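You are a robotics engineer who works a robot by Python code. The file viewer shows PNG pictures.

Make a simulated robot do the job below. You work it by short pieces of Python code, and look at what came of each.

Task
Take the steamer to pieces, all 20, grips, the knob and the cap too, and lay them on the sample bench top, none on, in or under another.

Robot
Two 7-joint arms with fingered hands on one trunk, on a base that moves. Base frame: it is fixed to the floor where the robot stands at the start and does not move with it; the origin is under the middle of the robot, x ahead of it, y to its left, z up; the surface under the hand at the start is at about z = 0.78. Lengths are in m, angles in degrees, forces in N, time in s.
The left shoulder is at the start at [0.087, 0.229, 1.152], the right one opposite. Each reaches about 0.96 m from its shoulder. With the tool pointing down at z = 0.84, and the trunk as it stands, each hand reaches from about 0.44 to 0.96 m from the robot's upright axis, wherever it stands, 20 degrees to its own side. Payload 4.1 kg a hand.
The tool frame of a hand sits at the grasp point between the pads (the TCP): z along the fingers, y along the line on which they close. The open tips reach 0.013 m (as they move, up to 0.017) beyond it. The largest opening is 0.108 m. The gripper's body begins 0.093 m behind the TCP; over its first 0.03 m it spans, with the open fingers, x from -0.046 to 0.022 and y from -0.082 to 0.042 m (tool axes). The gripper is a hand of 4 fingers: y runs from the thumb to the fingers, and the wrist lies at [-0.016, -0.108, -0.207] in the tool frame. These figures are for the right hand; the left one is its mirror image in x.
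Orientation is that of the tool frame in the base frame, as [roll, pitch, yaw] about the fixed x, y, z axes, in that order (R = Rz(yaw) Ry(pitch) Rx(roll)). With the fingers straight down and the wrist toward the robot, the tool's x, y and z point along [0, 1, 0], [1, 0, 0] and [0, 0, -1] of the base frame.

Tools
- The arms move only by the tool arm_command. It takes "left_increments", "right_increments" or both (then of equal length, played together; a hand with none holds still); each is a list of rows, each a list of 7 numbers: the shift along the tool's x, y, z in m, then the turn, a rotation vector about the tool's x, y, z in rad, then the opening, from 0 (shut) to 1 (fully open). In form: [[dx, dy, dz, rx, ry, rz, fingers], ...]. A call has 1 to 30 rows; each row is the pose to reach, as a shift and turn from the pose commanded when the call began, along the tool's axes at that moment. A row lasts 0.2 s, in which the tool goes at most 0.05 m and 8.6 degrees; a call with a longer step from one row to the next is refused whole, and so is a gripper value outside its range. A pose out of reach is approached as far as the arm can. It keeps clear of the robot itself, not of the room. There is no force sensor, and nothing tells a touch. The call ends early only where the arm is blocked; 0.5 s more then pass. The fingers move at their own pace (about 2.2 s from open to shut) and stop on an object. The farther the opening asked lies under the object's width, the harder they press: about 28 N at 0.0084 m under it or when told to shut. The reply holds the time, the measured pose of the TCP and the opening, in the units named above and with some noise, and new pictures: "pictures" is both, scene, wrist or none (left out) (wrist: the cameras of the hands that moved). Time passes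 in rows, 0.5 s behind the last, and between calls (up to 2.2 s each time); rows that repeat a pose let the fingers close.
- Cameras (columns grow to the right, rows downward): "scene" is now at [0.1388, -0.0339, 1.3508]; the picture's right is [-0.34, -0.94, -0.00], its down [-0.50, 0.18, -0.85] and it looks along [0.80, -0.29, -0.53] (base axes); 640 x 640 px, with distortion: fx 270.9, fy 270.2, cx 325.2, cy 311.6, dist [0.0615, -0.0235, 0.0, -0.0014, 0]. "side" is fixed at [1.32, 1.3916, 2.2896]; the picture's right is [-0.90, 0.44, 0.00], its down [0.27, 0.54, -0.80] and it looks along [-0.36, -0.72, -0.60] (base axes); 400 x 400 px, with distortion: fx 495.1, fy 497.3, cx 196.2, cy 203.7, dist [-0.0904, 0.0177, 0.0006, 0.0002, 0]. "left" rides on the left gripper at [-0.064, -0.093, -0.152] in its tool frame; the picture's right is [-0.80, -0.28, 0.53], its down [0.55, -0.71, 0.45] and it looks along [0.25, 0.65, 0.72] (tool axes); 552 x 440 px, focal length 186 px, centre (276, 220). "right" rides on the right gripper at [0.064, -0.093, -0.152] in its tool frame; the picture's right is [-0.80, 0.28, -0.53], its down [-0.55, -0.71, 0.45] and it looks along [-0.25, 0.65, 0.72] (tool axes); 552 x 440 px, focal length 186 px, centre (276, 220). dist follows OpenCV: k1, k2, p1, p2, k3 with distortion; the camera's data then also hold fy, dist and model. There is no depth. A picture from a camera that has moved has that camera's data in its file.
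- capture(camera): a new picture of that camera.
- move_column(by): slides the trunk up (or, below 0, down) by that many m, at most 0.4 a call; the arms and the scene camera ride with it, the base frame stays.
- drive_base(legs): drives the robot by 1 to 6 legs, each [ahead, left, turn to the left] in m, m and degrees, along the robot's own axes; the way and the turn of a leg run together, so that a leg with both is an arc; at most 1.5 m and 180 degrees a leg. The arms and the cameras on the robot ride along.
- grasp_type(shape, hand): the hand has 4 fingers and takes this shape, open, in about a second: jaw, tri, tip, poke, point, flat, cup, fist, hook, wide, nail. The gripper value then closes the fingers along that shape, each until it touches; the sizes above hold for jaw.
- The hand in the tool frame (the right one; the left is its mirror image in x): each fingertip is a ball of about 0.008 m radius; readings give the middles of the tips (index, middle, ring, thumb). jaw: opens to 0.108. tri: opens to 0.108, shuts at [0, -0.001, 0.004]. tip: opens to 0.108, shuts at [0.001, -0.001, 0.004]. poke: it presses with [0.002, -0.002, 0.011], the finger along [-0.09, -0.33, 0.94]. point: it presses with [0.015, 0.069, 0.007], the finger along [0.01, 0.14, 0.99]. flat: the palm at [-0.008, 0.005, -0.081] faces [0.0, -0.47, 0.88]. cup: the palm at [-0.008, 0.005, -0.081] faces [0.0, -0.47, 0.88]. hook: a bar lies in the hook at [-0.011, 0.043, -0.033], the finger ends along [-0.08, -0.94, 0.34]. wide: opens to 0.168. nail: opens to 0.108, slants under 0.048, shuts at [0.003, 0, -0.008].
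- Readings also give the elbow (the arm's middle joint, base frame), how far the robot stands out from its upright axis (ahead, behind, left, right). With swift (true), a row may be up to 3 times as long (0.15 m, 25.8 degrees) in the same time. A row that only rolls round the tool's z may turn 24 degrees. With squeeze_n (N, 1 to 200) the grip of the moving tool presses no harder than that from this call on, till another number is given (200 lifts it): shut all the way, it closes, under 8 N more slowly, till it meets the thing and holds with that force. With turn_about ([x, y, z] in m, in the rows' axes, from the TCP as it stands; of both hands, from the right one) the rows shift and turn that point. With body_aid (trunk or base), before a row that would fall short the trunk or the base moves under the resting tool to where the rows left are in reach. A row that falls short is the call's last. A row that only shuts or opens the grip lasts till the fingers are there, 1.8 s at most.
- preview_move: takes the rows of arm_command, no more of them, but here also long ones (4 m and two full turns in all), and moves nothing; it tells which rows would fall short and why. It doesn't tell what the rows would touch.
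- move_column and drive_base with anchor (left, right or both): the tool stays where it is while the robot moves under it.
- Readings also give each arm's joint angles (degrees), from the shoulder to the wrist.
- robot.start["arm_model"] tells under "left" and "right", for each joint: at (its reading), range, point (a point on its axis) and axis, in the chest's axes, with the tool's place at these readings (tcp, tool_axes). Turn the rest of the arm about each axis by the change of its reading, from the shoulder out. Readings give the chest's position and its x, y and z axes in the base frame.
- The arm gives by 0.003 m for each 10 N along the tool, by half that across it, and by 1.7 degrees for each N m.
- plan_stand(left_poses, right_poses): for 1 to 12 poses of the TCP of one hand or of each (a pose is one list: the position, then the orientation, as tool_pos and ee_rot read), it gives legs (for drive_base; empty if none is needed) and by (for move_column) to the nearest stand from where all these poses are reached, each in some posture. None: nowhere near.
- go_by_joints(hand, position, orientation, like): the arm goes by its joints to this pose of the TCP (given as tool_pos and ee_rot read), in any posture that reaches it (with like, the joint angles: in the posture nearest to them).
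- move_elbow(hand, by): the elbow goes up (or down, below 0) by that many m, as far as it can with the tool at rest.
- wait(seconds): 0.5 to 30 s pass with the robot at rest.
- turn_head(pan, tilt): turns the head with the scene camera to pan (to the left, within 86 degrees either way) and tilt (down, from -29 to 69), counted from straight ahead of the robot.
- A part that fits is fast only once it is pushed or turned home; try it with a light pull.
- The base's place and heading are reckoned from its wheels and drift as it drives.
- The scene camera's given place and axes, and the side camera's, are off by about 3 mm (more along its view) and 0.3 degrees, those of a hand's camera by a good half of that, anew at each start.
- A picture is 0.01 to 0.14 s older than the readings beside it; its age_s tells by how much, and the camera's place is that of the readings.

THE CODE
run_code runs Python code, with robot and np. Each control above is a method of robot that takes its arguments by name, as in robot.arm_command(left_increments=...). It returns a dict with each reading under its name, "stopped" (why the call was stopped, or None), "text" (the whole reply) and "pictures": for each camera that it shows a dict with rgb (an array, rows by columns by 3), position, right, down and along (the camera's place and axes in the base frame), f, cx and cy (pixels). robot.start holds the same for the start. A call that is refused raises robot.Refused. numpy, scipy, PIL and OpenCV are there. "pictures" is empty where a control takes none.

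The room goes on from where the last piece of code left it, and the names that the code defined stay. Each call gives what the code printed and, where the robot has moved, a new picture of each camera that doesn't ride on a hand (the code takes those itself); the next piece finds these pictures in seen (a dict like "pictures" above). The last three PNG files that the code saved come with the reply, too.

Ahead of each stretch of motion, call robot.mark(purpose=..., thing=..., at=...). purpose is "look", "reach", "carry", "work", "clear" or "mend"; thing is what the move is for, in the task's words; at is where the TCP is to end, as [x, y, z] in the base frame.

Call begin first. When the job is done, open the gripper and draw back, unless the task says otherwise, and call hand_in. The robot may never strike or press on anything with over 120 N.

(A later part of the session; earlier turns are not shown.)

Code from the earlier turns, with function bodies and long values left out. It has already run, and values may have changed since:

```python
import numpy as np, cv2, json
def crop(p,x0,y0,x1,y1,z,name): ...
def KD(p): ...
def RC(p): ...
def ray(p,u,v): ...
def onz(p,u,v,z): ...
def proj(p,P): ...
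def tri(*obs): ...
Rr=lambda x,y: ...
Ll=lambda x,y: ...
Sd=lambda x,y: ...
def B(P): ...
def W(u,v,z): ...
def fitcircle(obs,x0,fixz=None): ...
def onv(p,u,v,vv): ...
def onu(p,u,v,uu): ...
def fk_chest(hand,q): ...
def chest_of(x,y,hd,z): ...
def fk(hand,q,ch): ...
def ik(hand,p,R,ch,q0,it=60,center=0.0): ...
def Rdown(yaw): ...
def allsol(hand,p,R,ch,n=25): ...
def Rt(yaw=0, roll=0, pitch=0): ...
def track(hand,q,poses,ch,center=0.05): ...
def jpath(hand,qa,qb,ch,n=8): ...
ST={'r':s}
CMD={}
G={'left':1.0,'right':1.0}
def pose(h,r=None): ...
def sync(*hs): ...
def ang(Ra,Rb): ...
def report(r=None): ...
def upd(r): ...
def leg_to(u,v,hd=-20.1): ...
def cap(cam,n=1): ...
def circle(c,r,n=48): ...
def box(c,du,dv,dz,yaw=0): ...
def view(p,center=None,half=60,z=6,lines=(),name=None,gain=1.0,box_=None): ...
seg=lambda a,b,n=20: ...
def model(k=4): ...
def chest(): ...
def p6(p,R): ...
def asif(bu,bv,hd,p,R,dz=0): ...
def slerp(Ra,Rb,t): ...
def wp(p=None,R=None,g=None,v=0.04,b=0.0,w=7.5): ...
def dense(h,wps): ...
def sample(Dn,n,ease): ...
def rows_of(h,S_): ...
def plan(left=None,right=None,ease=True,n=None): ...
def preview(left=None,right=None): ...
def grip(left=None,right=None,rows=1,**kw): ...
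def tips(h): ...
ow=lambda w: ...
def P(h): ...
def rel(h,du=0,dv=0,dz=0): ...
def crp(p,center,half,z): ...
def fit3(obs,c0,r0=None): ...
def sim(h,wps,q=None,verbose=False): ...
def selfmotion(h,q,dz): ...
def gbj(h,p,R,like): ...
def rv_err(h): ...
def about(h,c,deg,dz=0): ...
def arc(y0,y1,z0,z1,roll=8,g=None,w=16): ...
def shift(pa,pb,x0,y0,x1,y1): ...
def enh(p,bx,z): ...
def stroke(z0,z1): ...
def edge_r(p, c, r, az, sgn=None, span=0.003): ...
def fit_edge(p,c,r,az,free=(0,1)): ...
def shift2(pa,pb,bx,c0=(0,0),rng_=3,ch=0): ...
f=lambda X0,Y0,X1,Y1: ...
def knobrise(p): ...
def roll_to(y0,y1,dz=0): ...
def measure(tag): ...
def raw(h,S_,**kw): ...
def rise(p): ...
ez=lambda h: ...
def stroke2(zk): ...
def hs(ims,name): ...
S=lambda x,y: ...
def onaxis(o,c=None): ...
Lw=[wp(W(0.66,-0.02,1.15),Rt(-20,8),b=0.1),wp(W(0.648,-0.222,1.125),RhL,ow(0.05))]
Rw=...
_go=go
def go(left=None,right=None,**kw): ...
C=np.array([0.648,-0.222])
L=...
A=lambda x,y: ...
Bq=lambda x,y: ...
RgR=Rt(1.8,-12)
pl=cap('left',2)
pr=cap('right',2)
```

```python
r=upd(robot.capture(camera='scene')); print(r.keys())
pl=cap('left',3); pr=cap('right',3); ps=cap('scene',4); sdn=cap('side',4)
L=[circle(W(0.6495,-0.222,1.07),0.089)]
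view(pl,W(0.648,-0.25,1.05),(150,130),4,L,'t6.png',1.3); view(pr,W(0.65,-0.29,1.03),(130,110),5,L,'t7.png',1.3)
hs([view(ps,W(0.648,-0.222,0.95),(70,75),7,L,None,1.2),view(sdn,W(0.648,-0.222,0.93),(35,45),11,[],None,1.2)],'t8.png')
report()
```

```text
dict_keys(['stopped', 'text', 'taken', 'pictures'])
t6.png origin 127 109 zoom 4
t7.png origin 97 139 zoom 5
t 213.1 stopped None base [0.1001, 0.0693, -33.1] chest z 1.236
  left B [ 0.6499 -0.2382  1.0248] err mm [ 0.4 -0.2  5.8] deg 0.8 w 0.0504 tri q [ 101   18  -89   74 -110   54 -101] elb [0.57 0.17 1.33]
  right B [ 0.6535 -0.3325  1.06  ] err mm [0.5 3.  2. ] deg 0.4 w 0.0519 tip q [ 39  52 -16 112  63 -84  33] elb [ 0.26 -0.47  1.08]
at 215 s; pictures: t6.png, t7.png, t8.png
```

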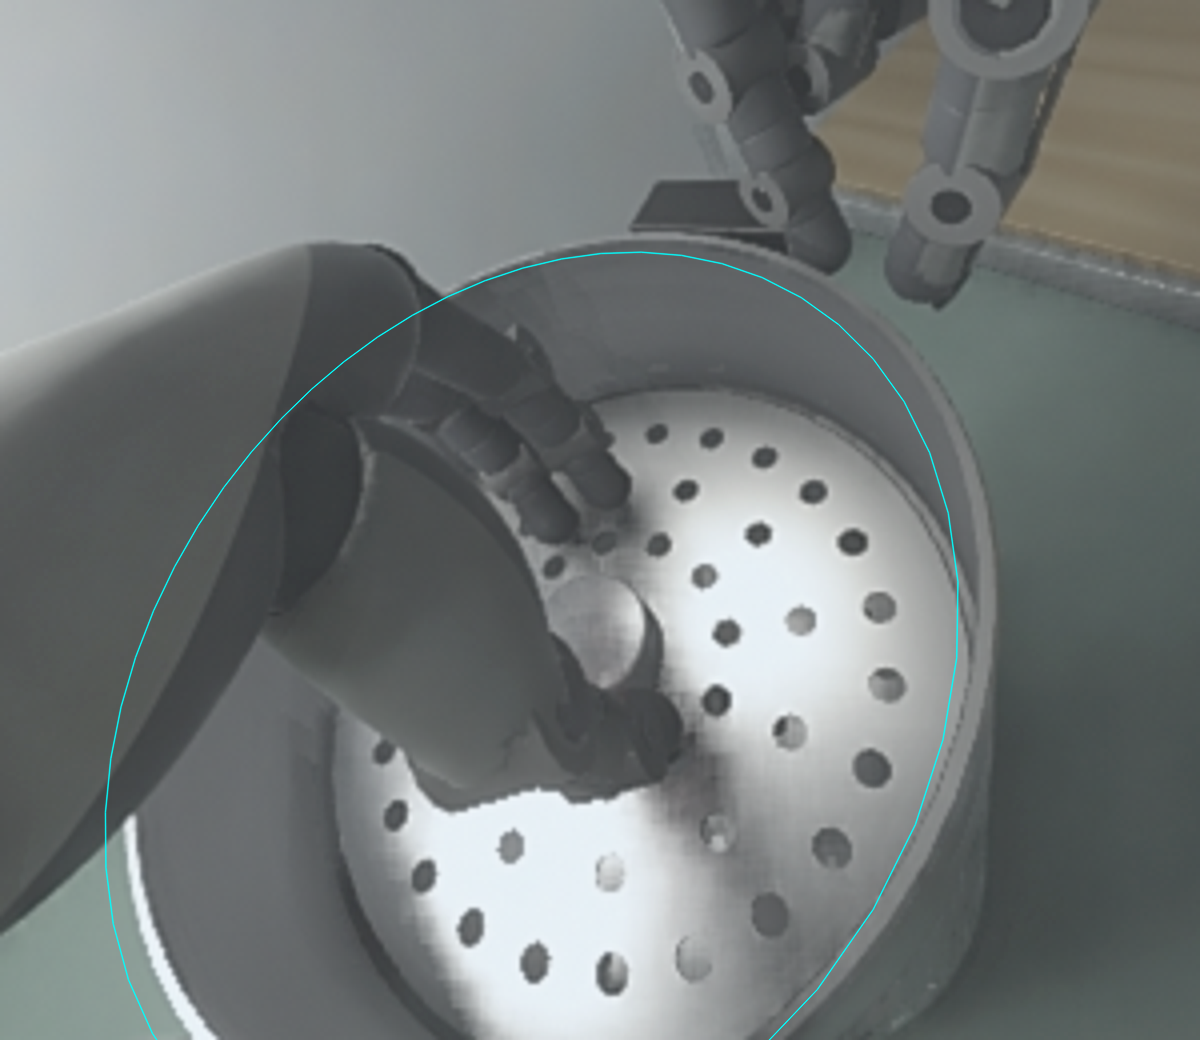

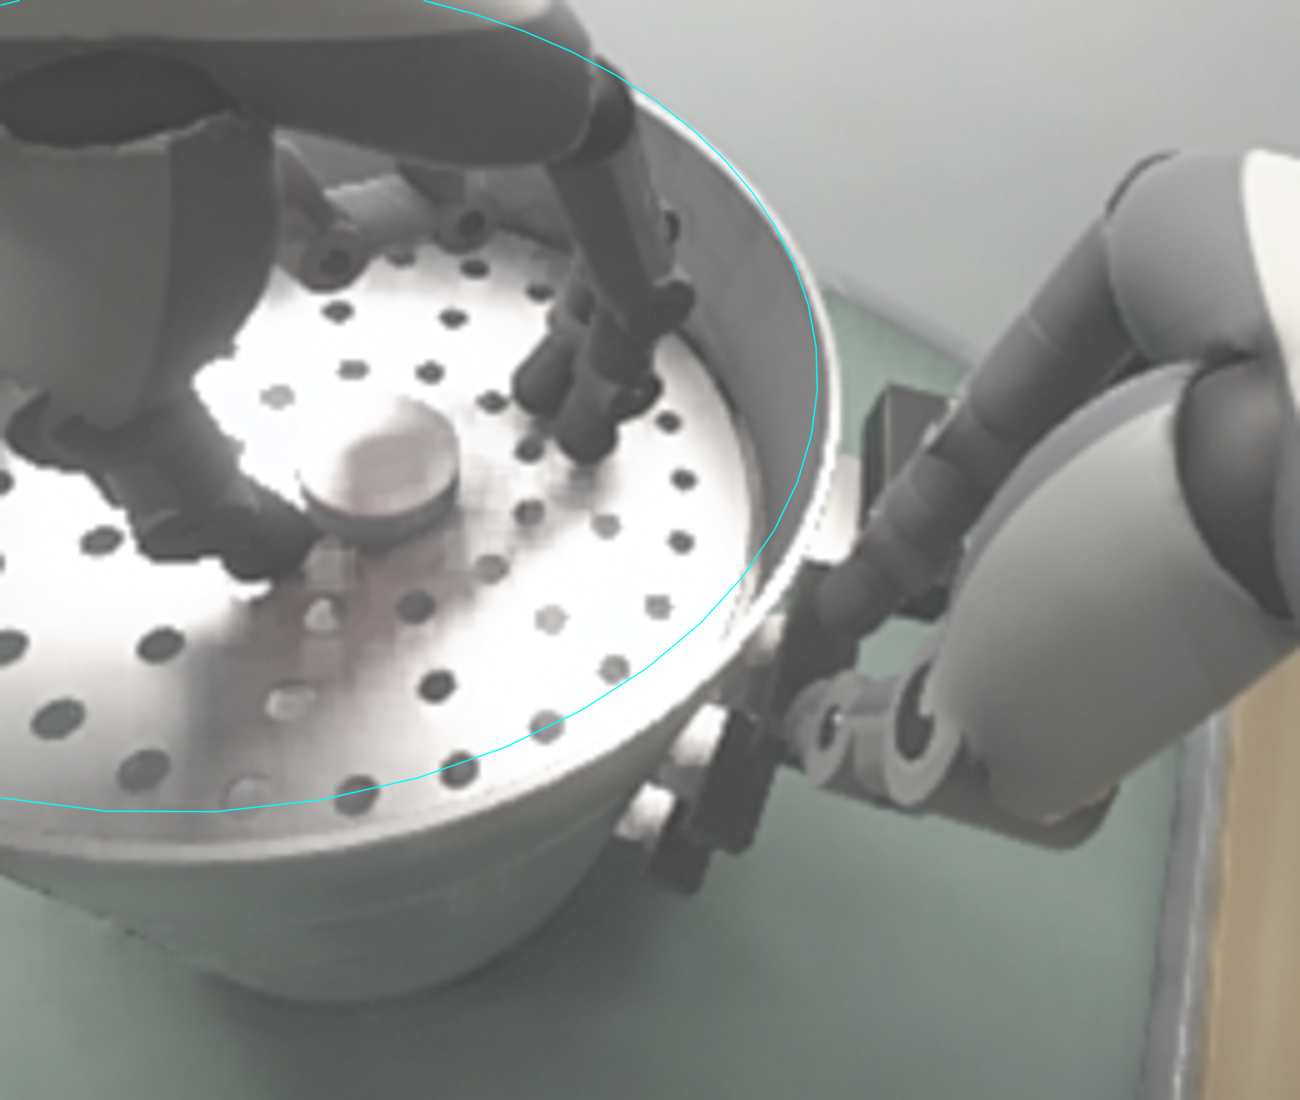

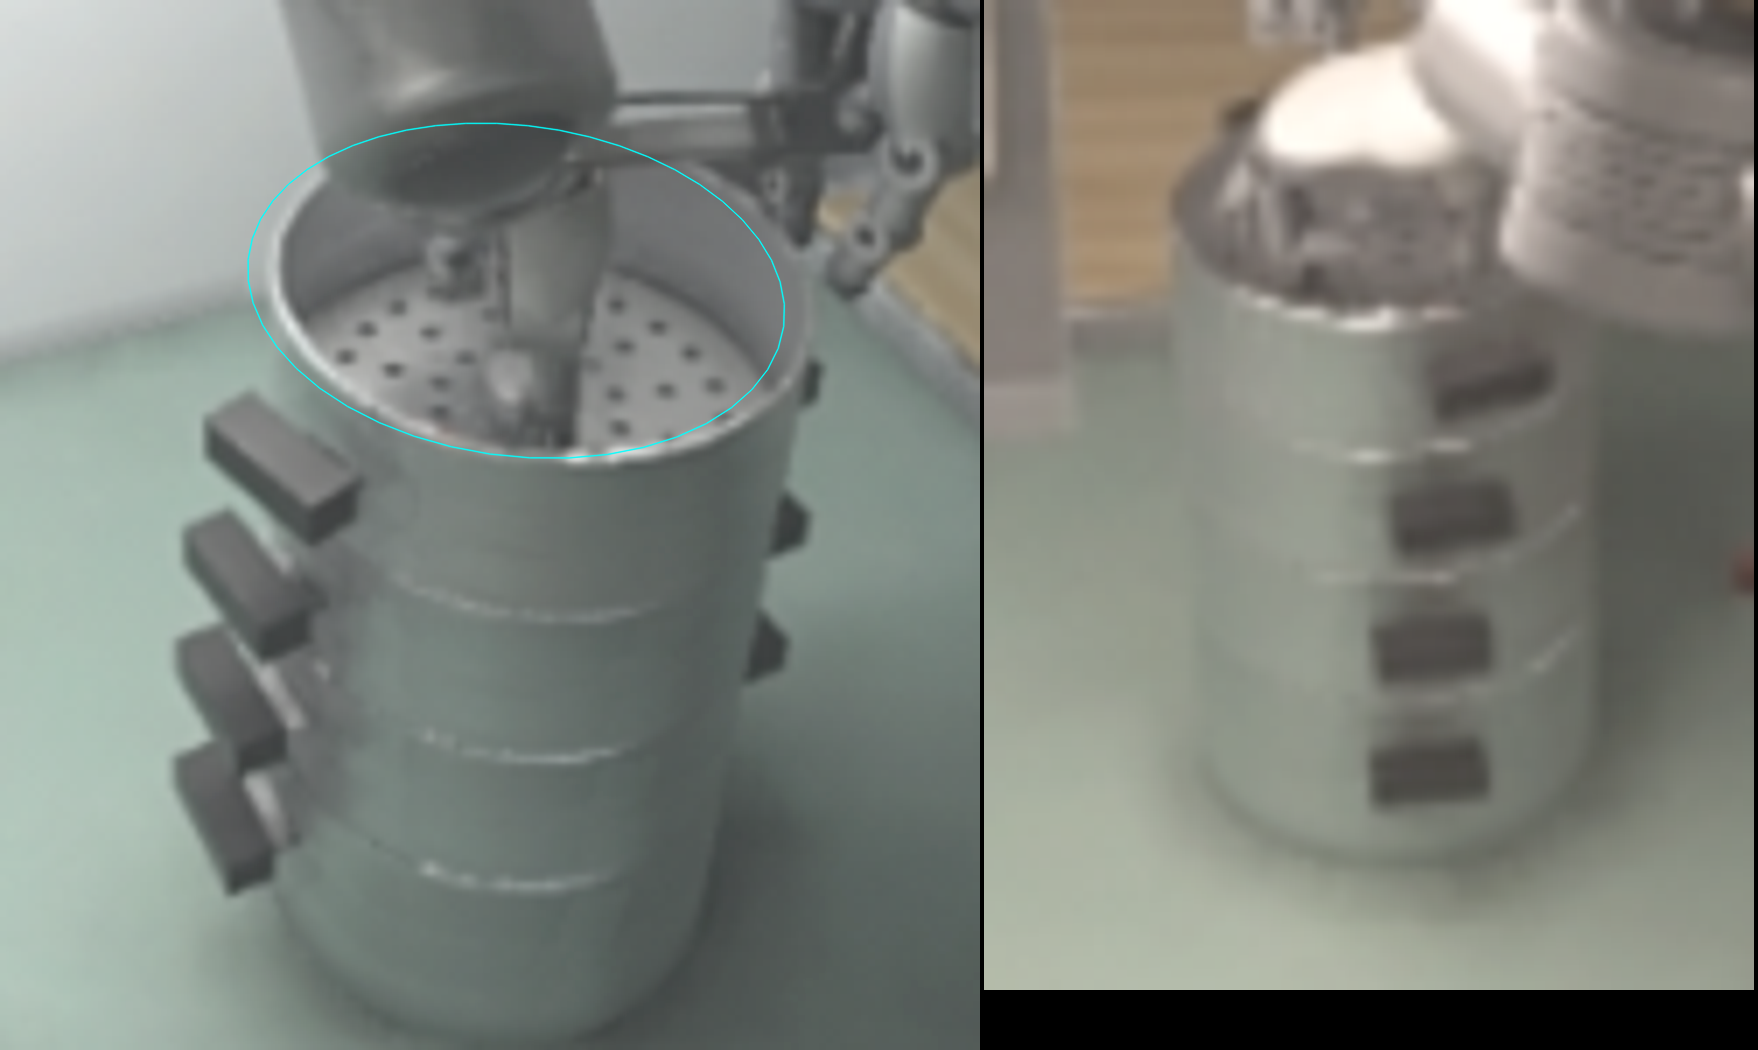

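```python
S=crp(ps,W(0.648,-0.222,0.95),(70,75),7)
GZ=[1.057,0.991,0.925,0.859]
for k,cs in enumerate([[(205,420),(250,394),(360,479),(311,512)],[(184,532),(228,511),(308,606),(258,631)],[(178,642),(222,627),(286,727),(238,750)],[(175,762),(212,743),(272,843),(225,863)]]):
    X=np.array([B(onz(*S(*c),GZ[k])) for c in cs]); d=(X[0]+X[1]-X[2]-X[3])/2
    print(k,X.mean(0),'len',np.linalg.norm(d).round(4),'yaw',np.degrees(np.arctan2(d[1],d[0])).round(1))
A=lambda x,y:(pl,127+x/4,109+y/4); Bq=lambda x,y:(pr,97+x/5,139+y/5)
x,e=fitcircle([A(500,265),A(670,238),A(850,300),A(960,440),A(988,600),A(960,790),A(830,1010),A(130,840),A(190,1020),Bq(700,145),Bq(810,280),Bq(833,420),Bq(790,580),Bq(600,765),Bq(350,843),Bq(100,852)],list(W(0.645,-0.227,1.07))+[0.089],1.07); print(B(x[:3]),x[3],e)
robot.mark(purpose='mend',thing='grip the top right grip anew',at=W(0.69,-0.331,1.053).tolist())
go(right=[wp(rel('right',0,-0.003,0.04),v=0.02)])
upd(robot.grasp_type(shape='tri',hand='right')); G['right']=1.0
pr=cap('right',3); pl=cap('left',3)
hs([view(pl,W(0.68,-0.32,1.05),(60,50),6,[],'t9.png',1.4),view(pr,W(0.68,-0.32,1.05),(70,70),8,[],'t9.png',1.3)],'t9.png')
```

```text
0 [ 0.611 -0.122  1.057] len 0.0502 yaw 19.1
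1 [ 0.6283 -0.1168  0.991 ] len 0.0489 yaw 10.0
2 [ 0.638  -0.1157  0.925 ] len 0.0495 yaw 5.1
3 [ 0.6424 -0.1134  0.859 ] len 0.047 yaw 4.9
[ 0.647  -0.2281  1.0677] 0.08894562418689579 [ 2.4  0.2 -1.  -1.1 -1.5 -0.5  0.3  0.6 -0.2 -1.7 -0.5 -1.1  1.   2.3  0.7  0.3]
t 216.2 stopped None base [0.1001, 0.0692, -33.1] chest z 1.2365
  left B [ 0.65   -0.2387  1.0247] err mm [ 0.5 -0.7  5.7] deg 0.8 w 0.0499 tri q [ 101   19  -90   75 -110   54 -101] elb [0.57 0.17 1.33]
  right B [ 0.6538 -0.3394  1.1005] err mm [ 0.8 -0.9  2.5] deg 0.3 w 0.0 tip q [ 43  54 -15 112  66 -87  34] elb [ 0.27 -0.47  1.11]
t9.png origin 243 126 zoom 6
t9.png origin 184 179 zoom 8
at 217 s; pictures: scene, side, t9.png
```

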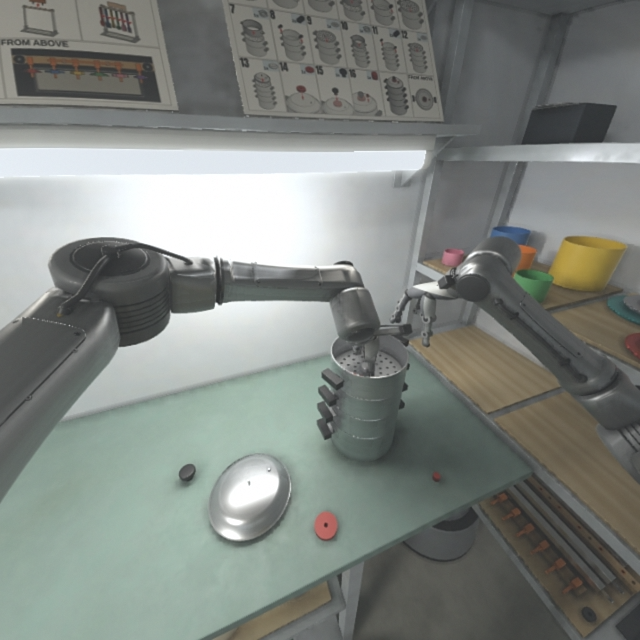

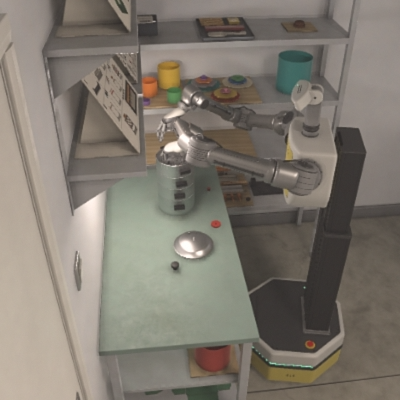

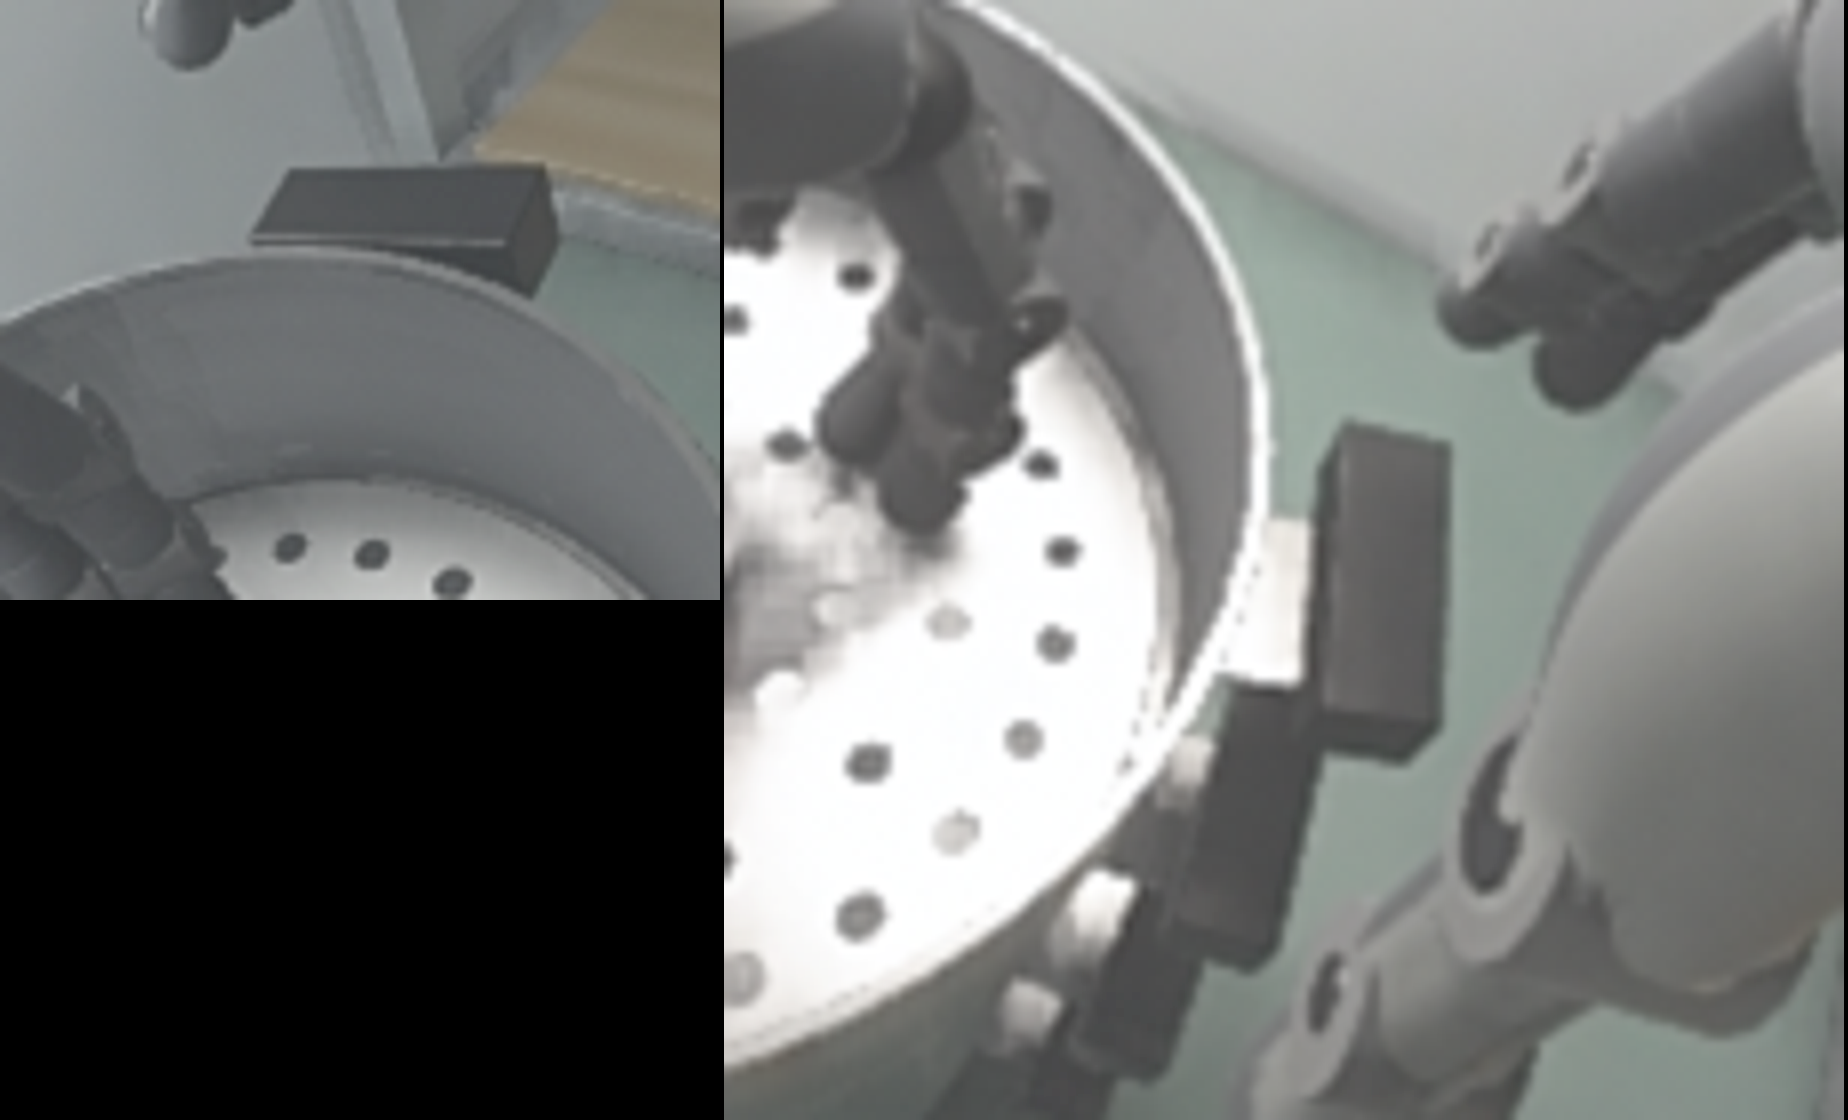

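```python
A=lambda x,y:(pl,243+x/6,126+y/6); Bq=lambda x,y:(pr,184+(x-724)/8,179+y/8)
def gripfit(obs,z):  # far-inner, far-outer, near-outer, near-inner corners of the top
    X=np.array([B(onz(*o,z)) for o in obs]); d=(X[0]+X[1]-X[2]-X[3])/2; c=X.mean(0); yaw=np.degrees(np.arctan2(d[1],d[0]))
    print(c,'len',np.linalg.norm(d).round(4),'wid',np.linalg.norm(X[0]+X[3]-X[1]-X[2]).round(4)/2,'yaw',yaw.round(1)); return c[0],c[1],yaw
g1=gripfit([Bq(1346,422),Bq(1451,441),Bq(1440,720),Bq(1324,705)],1.057)
g2=gripfit([A(250,241),A(290,170),A(545,166),A(506,241)],1.057)
print(B(tri(Bq(1451,441),A(290,170))[0]),B(tri(Bq(1440,720),A(545,166))[0]))
def gpose(h,u,v,yaw,ztop,dz=0):
    R=Rt(yaw,0); sx=1 if h=='right' else -1
    return W(u,v,ztop-0.0035+dz)+R@[sx*0.0008,0,0],R
gr=((g1[0]+g2[0])/2,(g1[1]+g2[1])/2,(g1[2]+g2[2])/2); print(gr)
p,R=gpose('right',*gr,1.057)
Rw=[wp(p+[0,0,0.035],R,ow(0.074),b=0.015),wp(p,v=0.015)]
print(sim('right',Rw))
```

```text
[ 0.685 -0.335  1.057] len 0.0504 wid 0.0187 yaw 18.0
[ 0.6854 -0.3362  1.057 ] len 0.0506 wid 0.01885 yaw 19.4
[ 0.7113 -0.336   1.0582] [ 0.6627 -0.3511  1.0592]
(np.float64(0.6852130899195907), np.float64(-0.33557522050418964), np.float64(18.657460314750942))
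(array([ 45.4501,  51.2495, -23.1125, 104.8723,  63.5253, -81.8165,  11.9505]), np.float64(0.0002221313543483139), array([-0.472, -0.399]), array([ 0.29, -0.46,  1.11]))
at 217 s; pictures: none, as the robot has not moved
```

```python
go(right=Rw)
grip(right=0,squeeze_n=16)
print(ST['r']['right_fingertips'])
pl=cap('left',2); pr=cap('right',2)
hs([view(pl,W(0.68,-0.32,1.05),(70,60),6,[],None,1.4),view(pr,W(0.68,-0.32,1.05),(70,70),6,[],None,1.3)],'t10.png')
```

```text
t 219.0 stopped None base [0.1001, 0.0692, -33.1] chest z 1.2366
  left B [ 0.6499 -0.2385  1.0249] err mm [ 0.4 -0.5  5.9] deg 0.8 w 0.0499 tri q [ 102   19  -90   75 -110   55 -101] elb [0.57 0.17 1.33]
  right B [ 0.6853 -0.3342  1.055 ] err mm [0.3 0.7 1.5] deg 0.3 w 0.0737 tri q [ 46  52 -23 106  64 -82  13] elb [ 0.29 -0.46  1.11]
t 220.7 stopped None base [0.1001, 0.0692, -33.1] chest z 1.2366
  left B [ 0.6498 -0.2386  1.0247] err mm [ 0.3 -0.6  5.7] deg 0.8 w 0.0503 tri q [ 101   19  -89   75 -110   55 -101] elb [0.57 0.17 1.33]
  right B [ 0.6853 -0.3343  1.0551] err mm [0.4 0.5 1.6] deg 0.2 w 0.0464 tri q [ 46  52 -23 106  64 -82  13] elb [ 0.29 -0.46  1.11]
[[0.0086, 0.029, 0.004], [-0.0088, 0.0284, 0.0038], [-0.0272, -0.0069, -0.0616], [-0.0026, -0.0349, 0.0026]]
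at 221 s; pictures: scene, side, t10.png
```

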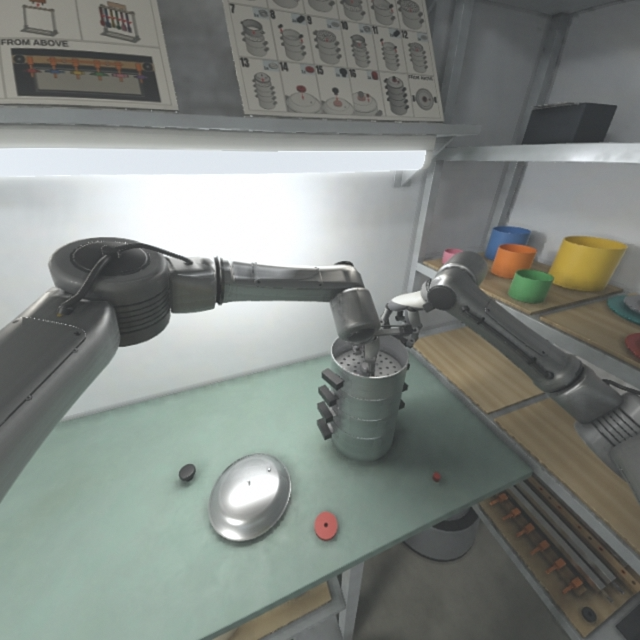

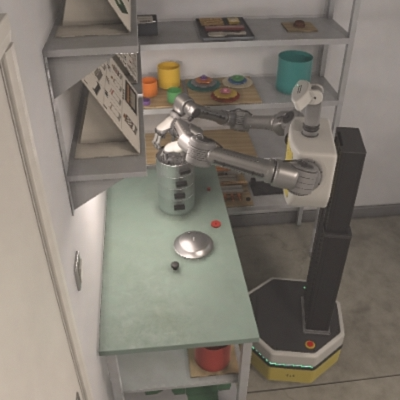

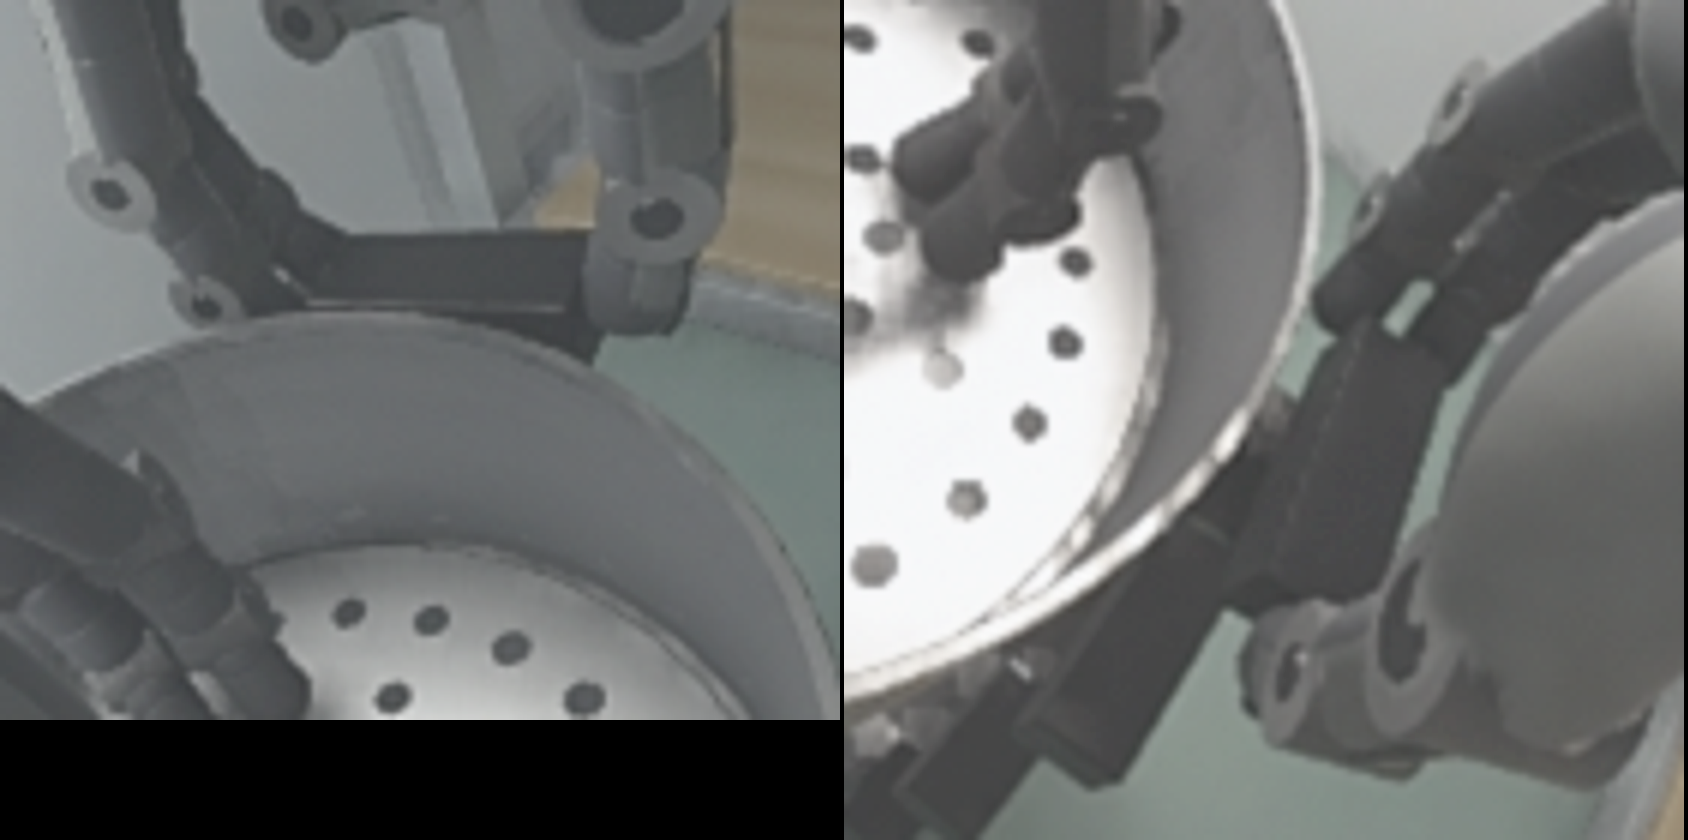

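```python
robot.mark(purpose='work',thing='pull the top right grip off',at=rel('right',dz=0.025).tolist())
go(right=[wp(rel('right',dz=0.007),v=0.0025)])
print(ST['r']['right_fingertips'])
pl=cap('left',2); pr=cap('right',2)
hs([view(pl,W(0.68,-0.32,1.05),(70,60),6,[],None,1.4),view(pr,W(0.68,-0.32,1.05),(70,70),6,[],None,1.3)],'t11.png')
```

```text
t 222.2 stopped None base [0.1, 0.0692, -33.1] chest z 1.2367
  left B [ 0.6497 -0.2385  1.0249] err mm [ 0.2 -0.5  5.9] deg 0.8 w 0.05 tri q [ 101   19  -90   75 -110   55 -101] elb [0.57 0.17 1.33]
  right B [ 0.6842 -0.3358  1.062 ] err mm [-0.8 -1.   1.5] deg 0.1 w 0.0445 tri q [ 46  52 -23 106  64 -83  13] elb [ 0.29 -0.46  1.11]
[[0.0101, 0.0281, 0.0043], [-0.0097, 0.0276, 0.0039], [-0.027, -0.004, -0.0711], [-0.0026, -0.0349, 0.0026]]
at 222 s; pictures: scene, side, t11.png
```

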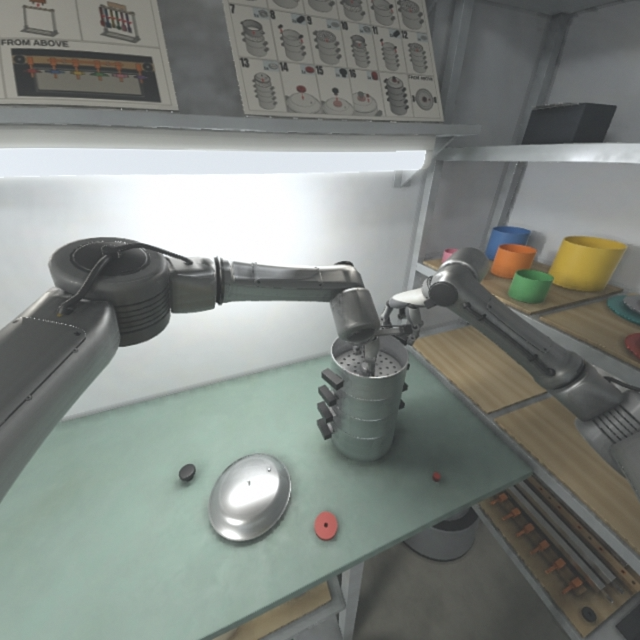

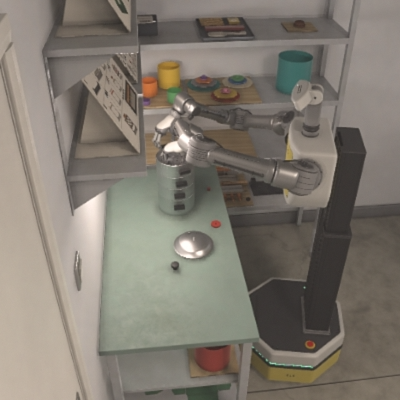

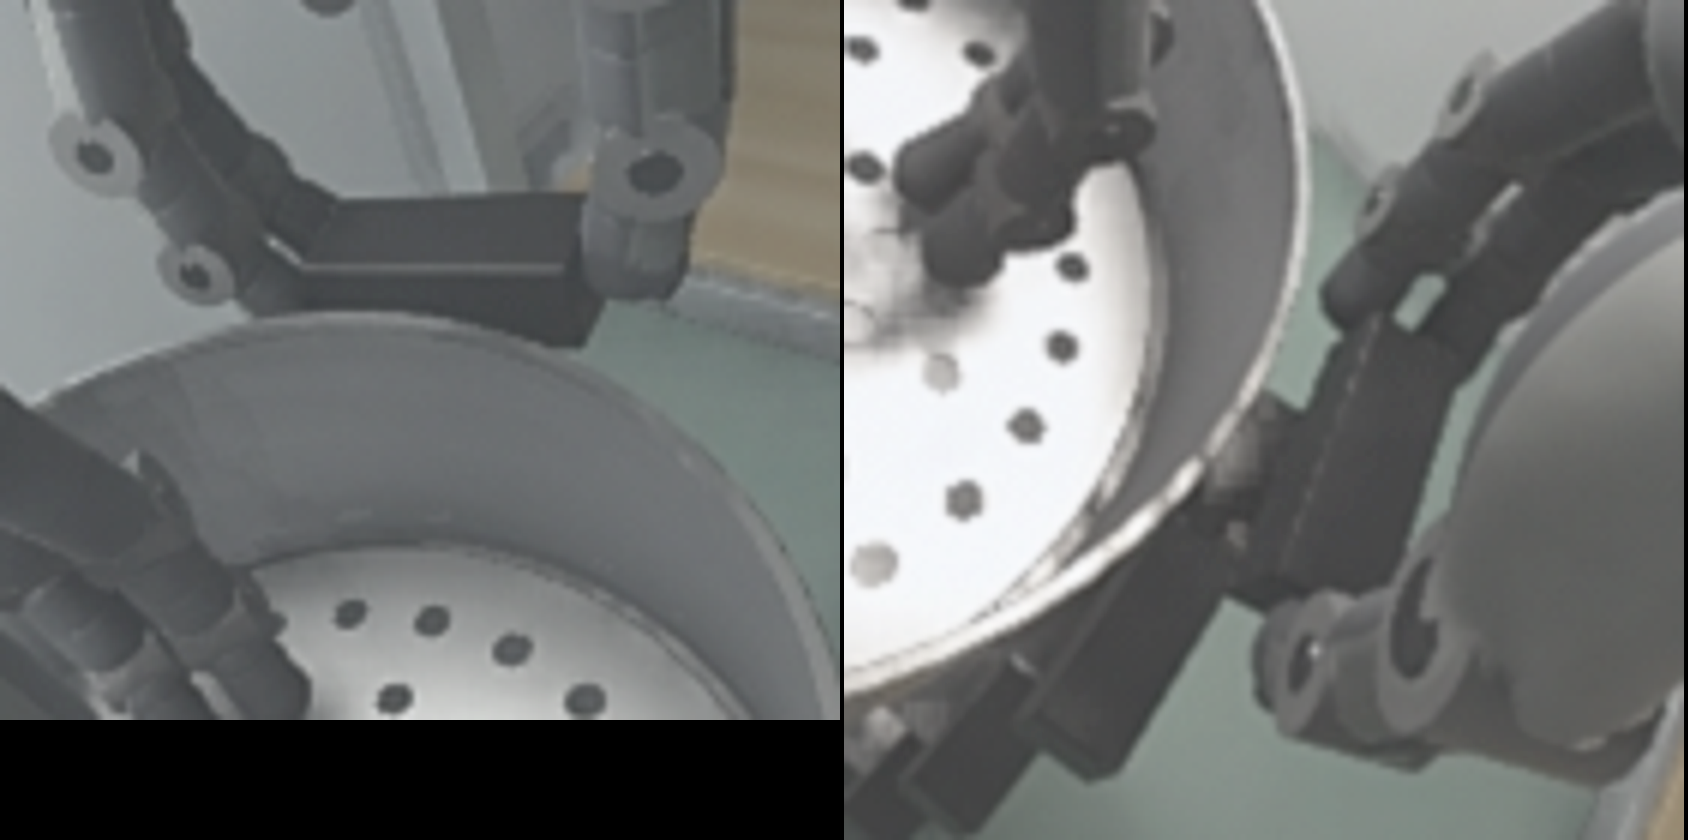

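```python
G1=(0.55,-0.367)
robot.mark(purpose='carry',thing='the top right grip (right hand); left hand on its way to the top left grip',at=W(*G1,0.792).tolist())
go(right=[wp(rel('right',dz=0.018),v=0.01)],quiet=True)
pr=cap('right',2); a=view(pr,W(0.68,-0.32,1.05),(70,70),5,[],None,1.5)
gl=(0.6105,-0.120,18.7)
pL,RL=gpose('left',*gl,1.058)
Lw=[wp(rel('left',dz=0.08),v=0.03,b=0.02),wp(pL+[0,0,0.045],RL,ow(0.074))]
Rw=[wp(W(0.655,-0.415,1.075),Rt(5,0),b=0.04),wp(W(0.55,-0.405,0.89),Rt(-25,0),b=0.06),wp(W(*G1,0.815),v=0.03)]
print(sim('left',Lw+[wp(pL)]),sim('right',Rw))
go(Lw,Rw)
pr=cap('right',2); pl=cap('left',3); ps=cap('scene',3)
hs([a,view(pr,W(*G1,0.80),(70,70),5,[],None,1.5),view(ps,W(*G1,0.81),(30,30),10,[],None,1.5)],'t12.png')
view(pl,W(0.63,-0.19,1.05),(130,110),5,box(W(*gl[:2],1.058),0.0505,0.019,0.0135,gl[2])+[circle(W(0.647,-0.228,1.07),0.089),circle(W(0.647,-0.228,1.0245),0.0155)],'t13.png',1.3);
```

```text
(array([111.387 ,  18.8707, -95.0007,  84.2503, -99.4268,  87.6907, -61.072 ]), np.float64(2.8890541286790668e-05), array([ 0.162, -0.145]), array([0.55, 0.16, 1.39])) (array([ 10.3999,  44.4824, -28.3924, 115.9695,  14.6108, -76.1355,  54.8191]), np.float64(2.0545011954684845e-05), array([-0.488, -0.432]), array([ 0.12, -0.42,  0.96]))
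t 225.9 stopped None base [0.1, 0.0692, -33.1] chest z 1.2365
  left B [ 0.6101 -0.1198  1.1012] err mm [-0.6  0.9  1.7] deg 0.2 w 0.0744 tri q [115  22 -92  85 -97  90 -64] elb [0.54 0.18 1.42]
  right B [ 0.5518 -0.3683  0.8157] err mm [ 1.8 -1.3  0.7] deg 0.5 w 0.0439 tri q [ 10  44 -28 117  14 -77  54] elb [ 0.12 -0.42  0.96]
t13.png origin 228 131 zoom 5
at 226 s; pictures: scene, side, t12.png, t13.png
```

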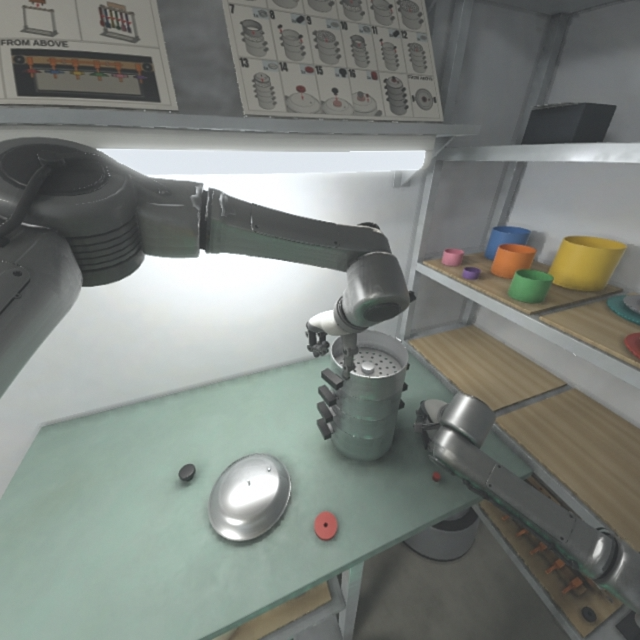

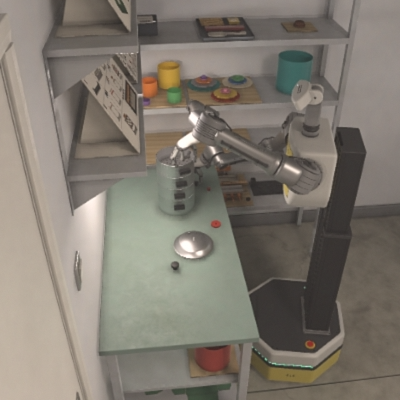

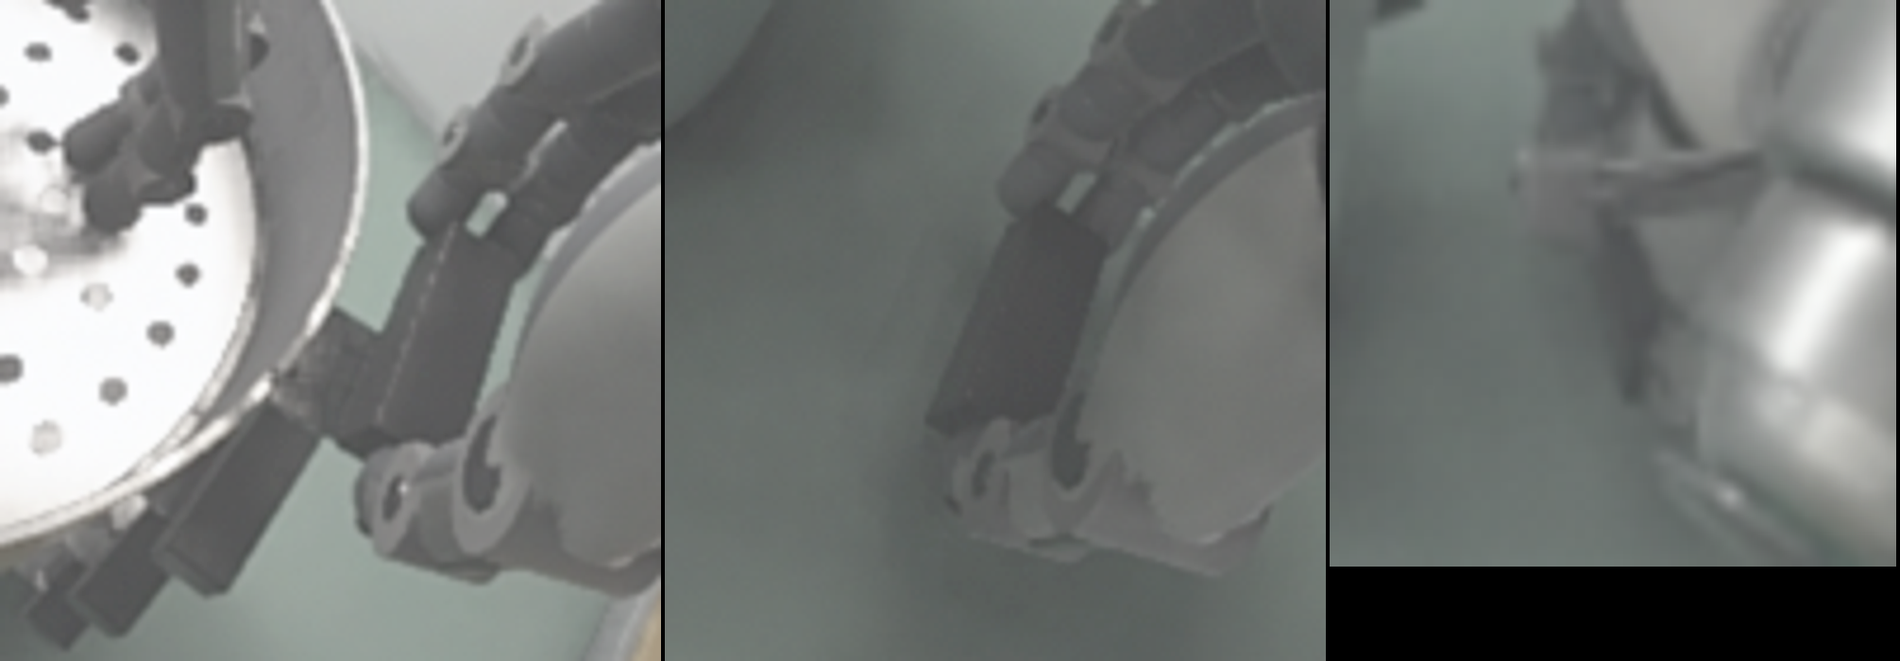

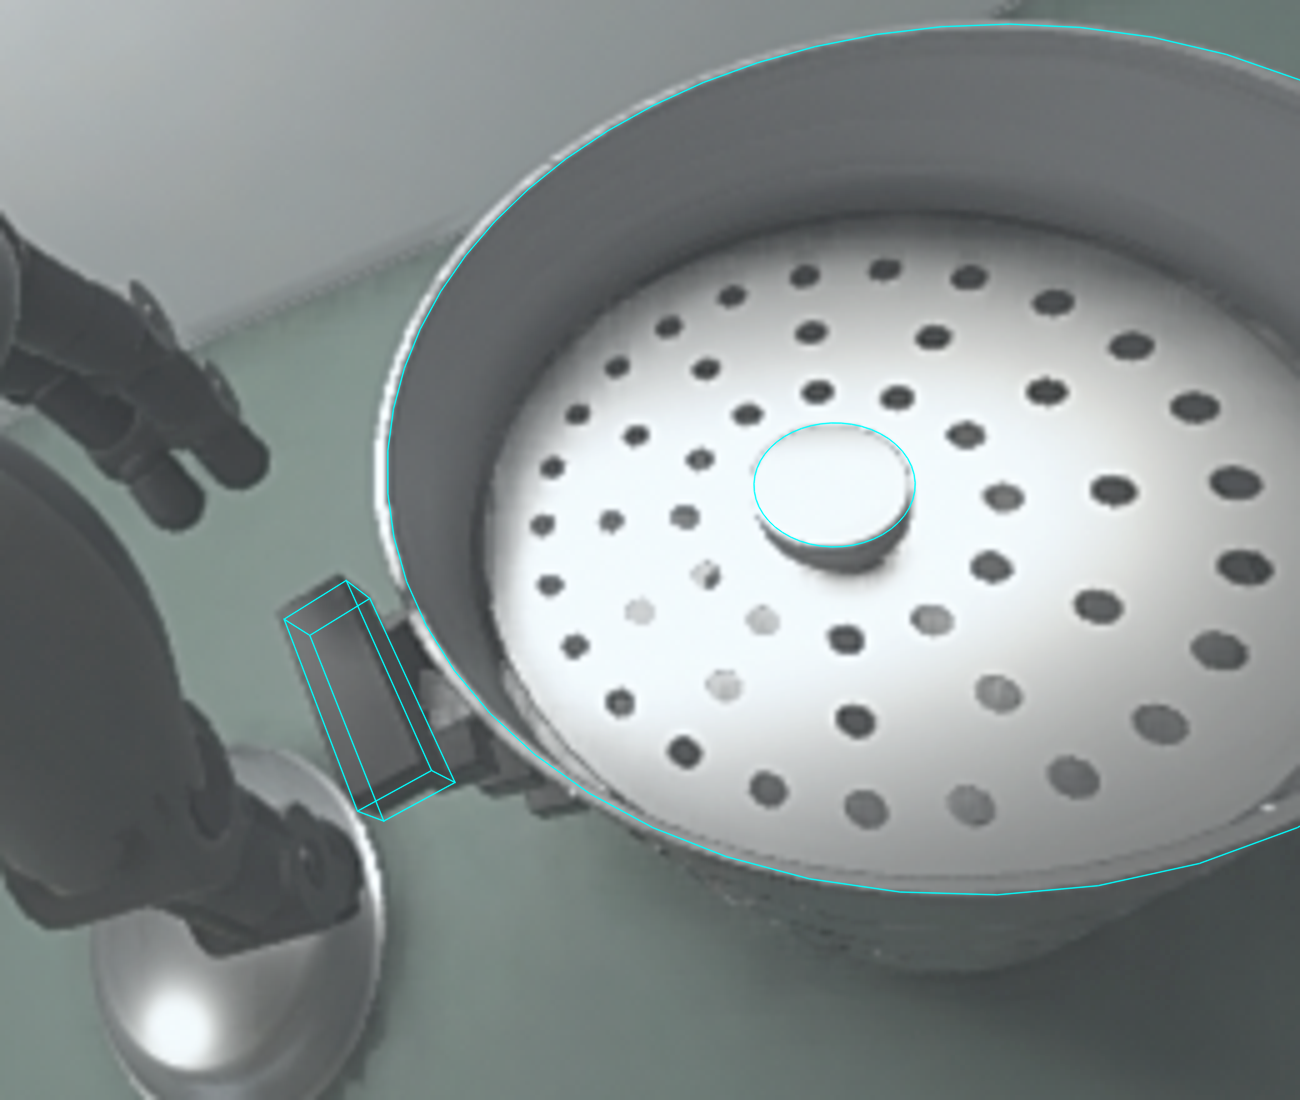

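```python
go(right=[wp(W(*G1,0.801),v=0.012),wp(W(*G1,0.791),v=0.005)])
pr=cap('right',2); a=view(pr,W(*G1,0.79),(70,70),5,box(W(*G1,0.7935),0.0505,0.019,0.0135,-25),None,1.6)
hs([a],'t14.png')
for yw in (35,50):
    Rw=[wp(W(0.55,-0.385,0.87),b=0.04),wp(W(0.61,-0.41,1.11),Rt(0,0),b=0.08),wp(W(0.647,-0.228,1.11),Rt(yw,0),b=0.03),wp(W(0.647,-0.228,1.025))]
    print(sim('right',Rw))
```

```text
t 227.4 stopped None base [0.1001, 0.0692, -33.1] chest z 1.2364
  left B [ 0.6097 -0.1195  1.1013] err mm [-1.   1.2  1.8] deg 0.2 w 0.0744 tri q [115  22 -92  85 -97  90 -64] elb [0.54 0.18 1.42]
  right B [ 0.5508 -0.3681  0.7955] err mm [ 0.8 -1.1  4.5] deg 0.5 w 0.0439 tri q [  9  43 -29 114  12 -74  54] elb [ 0.12 -0.41  0.96]
(array([ 43.2757,  46.7306, -26.8283, 115.2622,  65.5343, -82.046 ,   8.4702]), np.float64(1.2351516830587883e-05), array([-0.495, -0.41 ]), array([ 0.29, -0.44,  1.08]))
(array([ 45.071 ,  46.448 , -25.2179, 110.1928,  76.5261, -82.9413,  -8.8123]), np.float64(1.5953876254777452e-05), array([-0.496, -0.412]), array([ 0.3 , -0.44,  1.08]))
at 227 s; pictures: scene, side, t14.png
```

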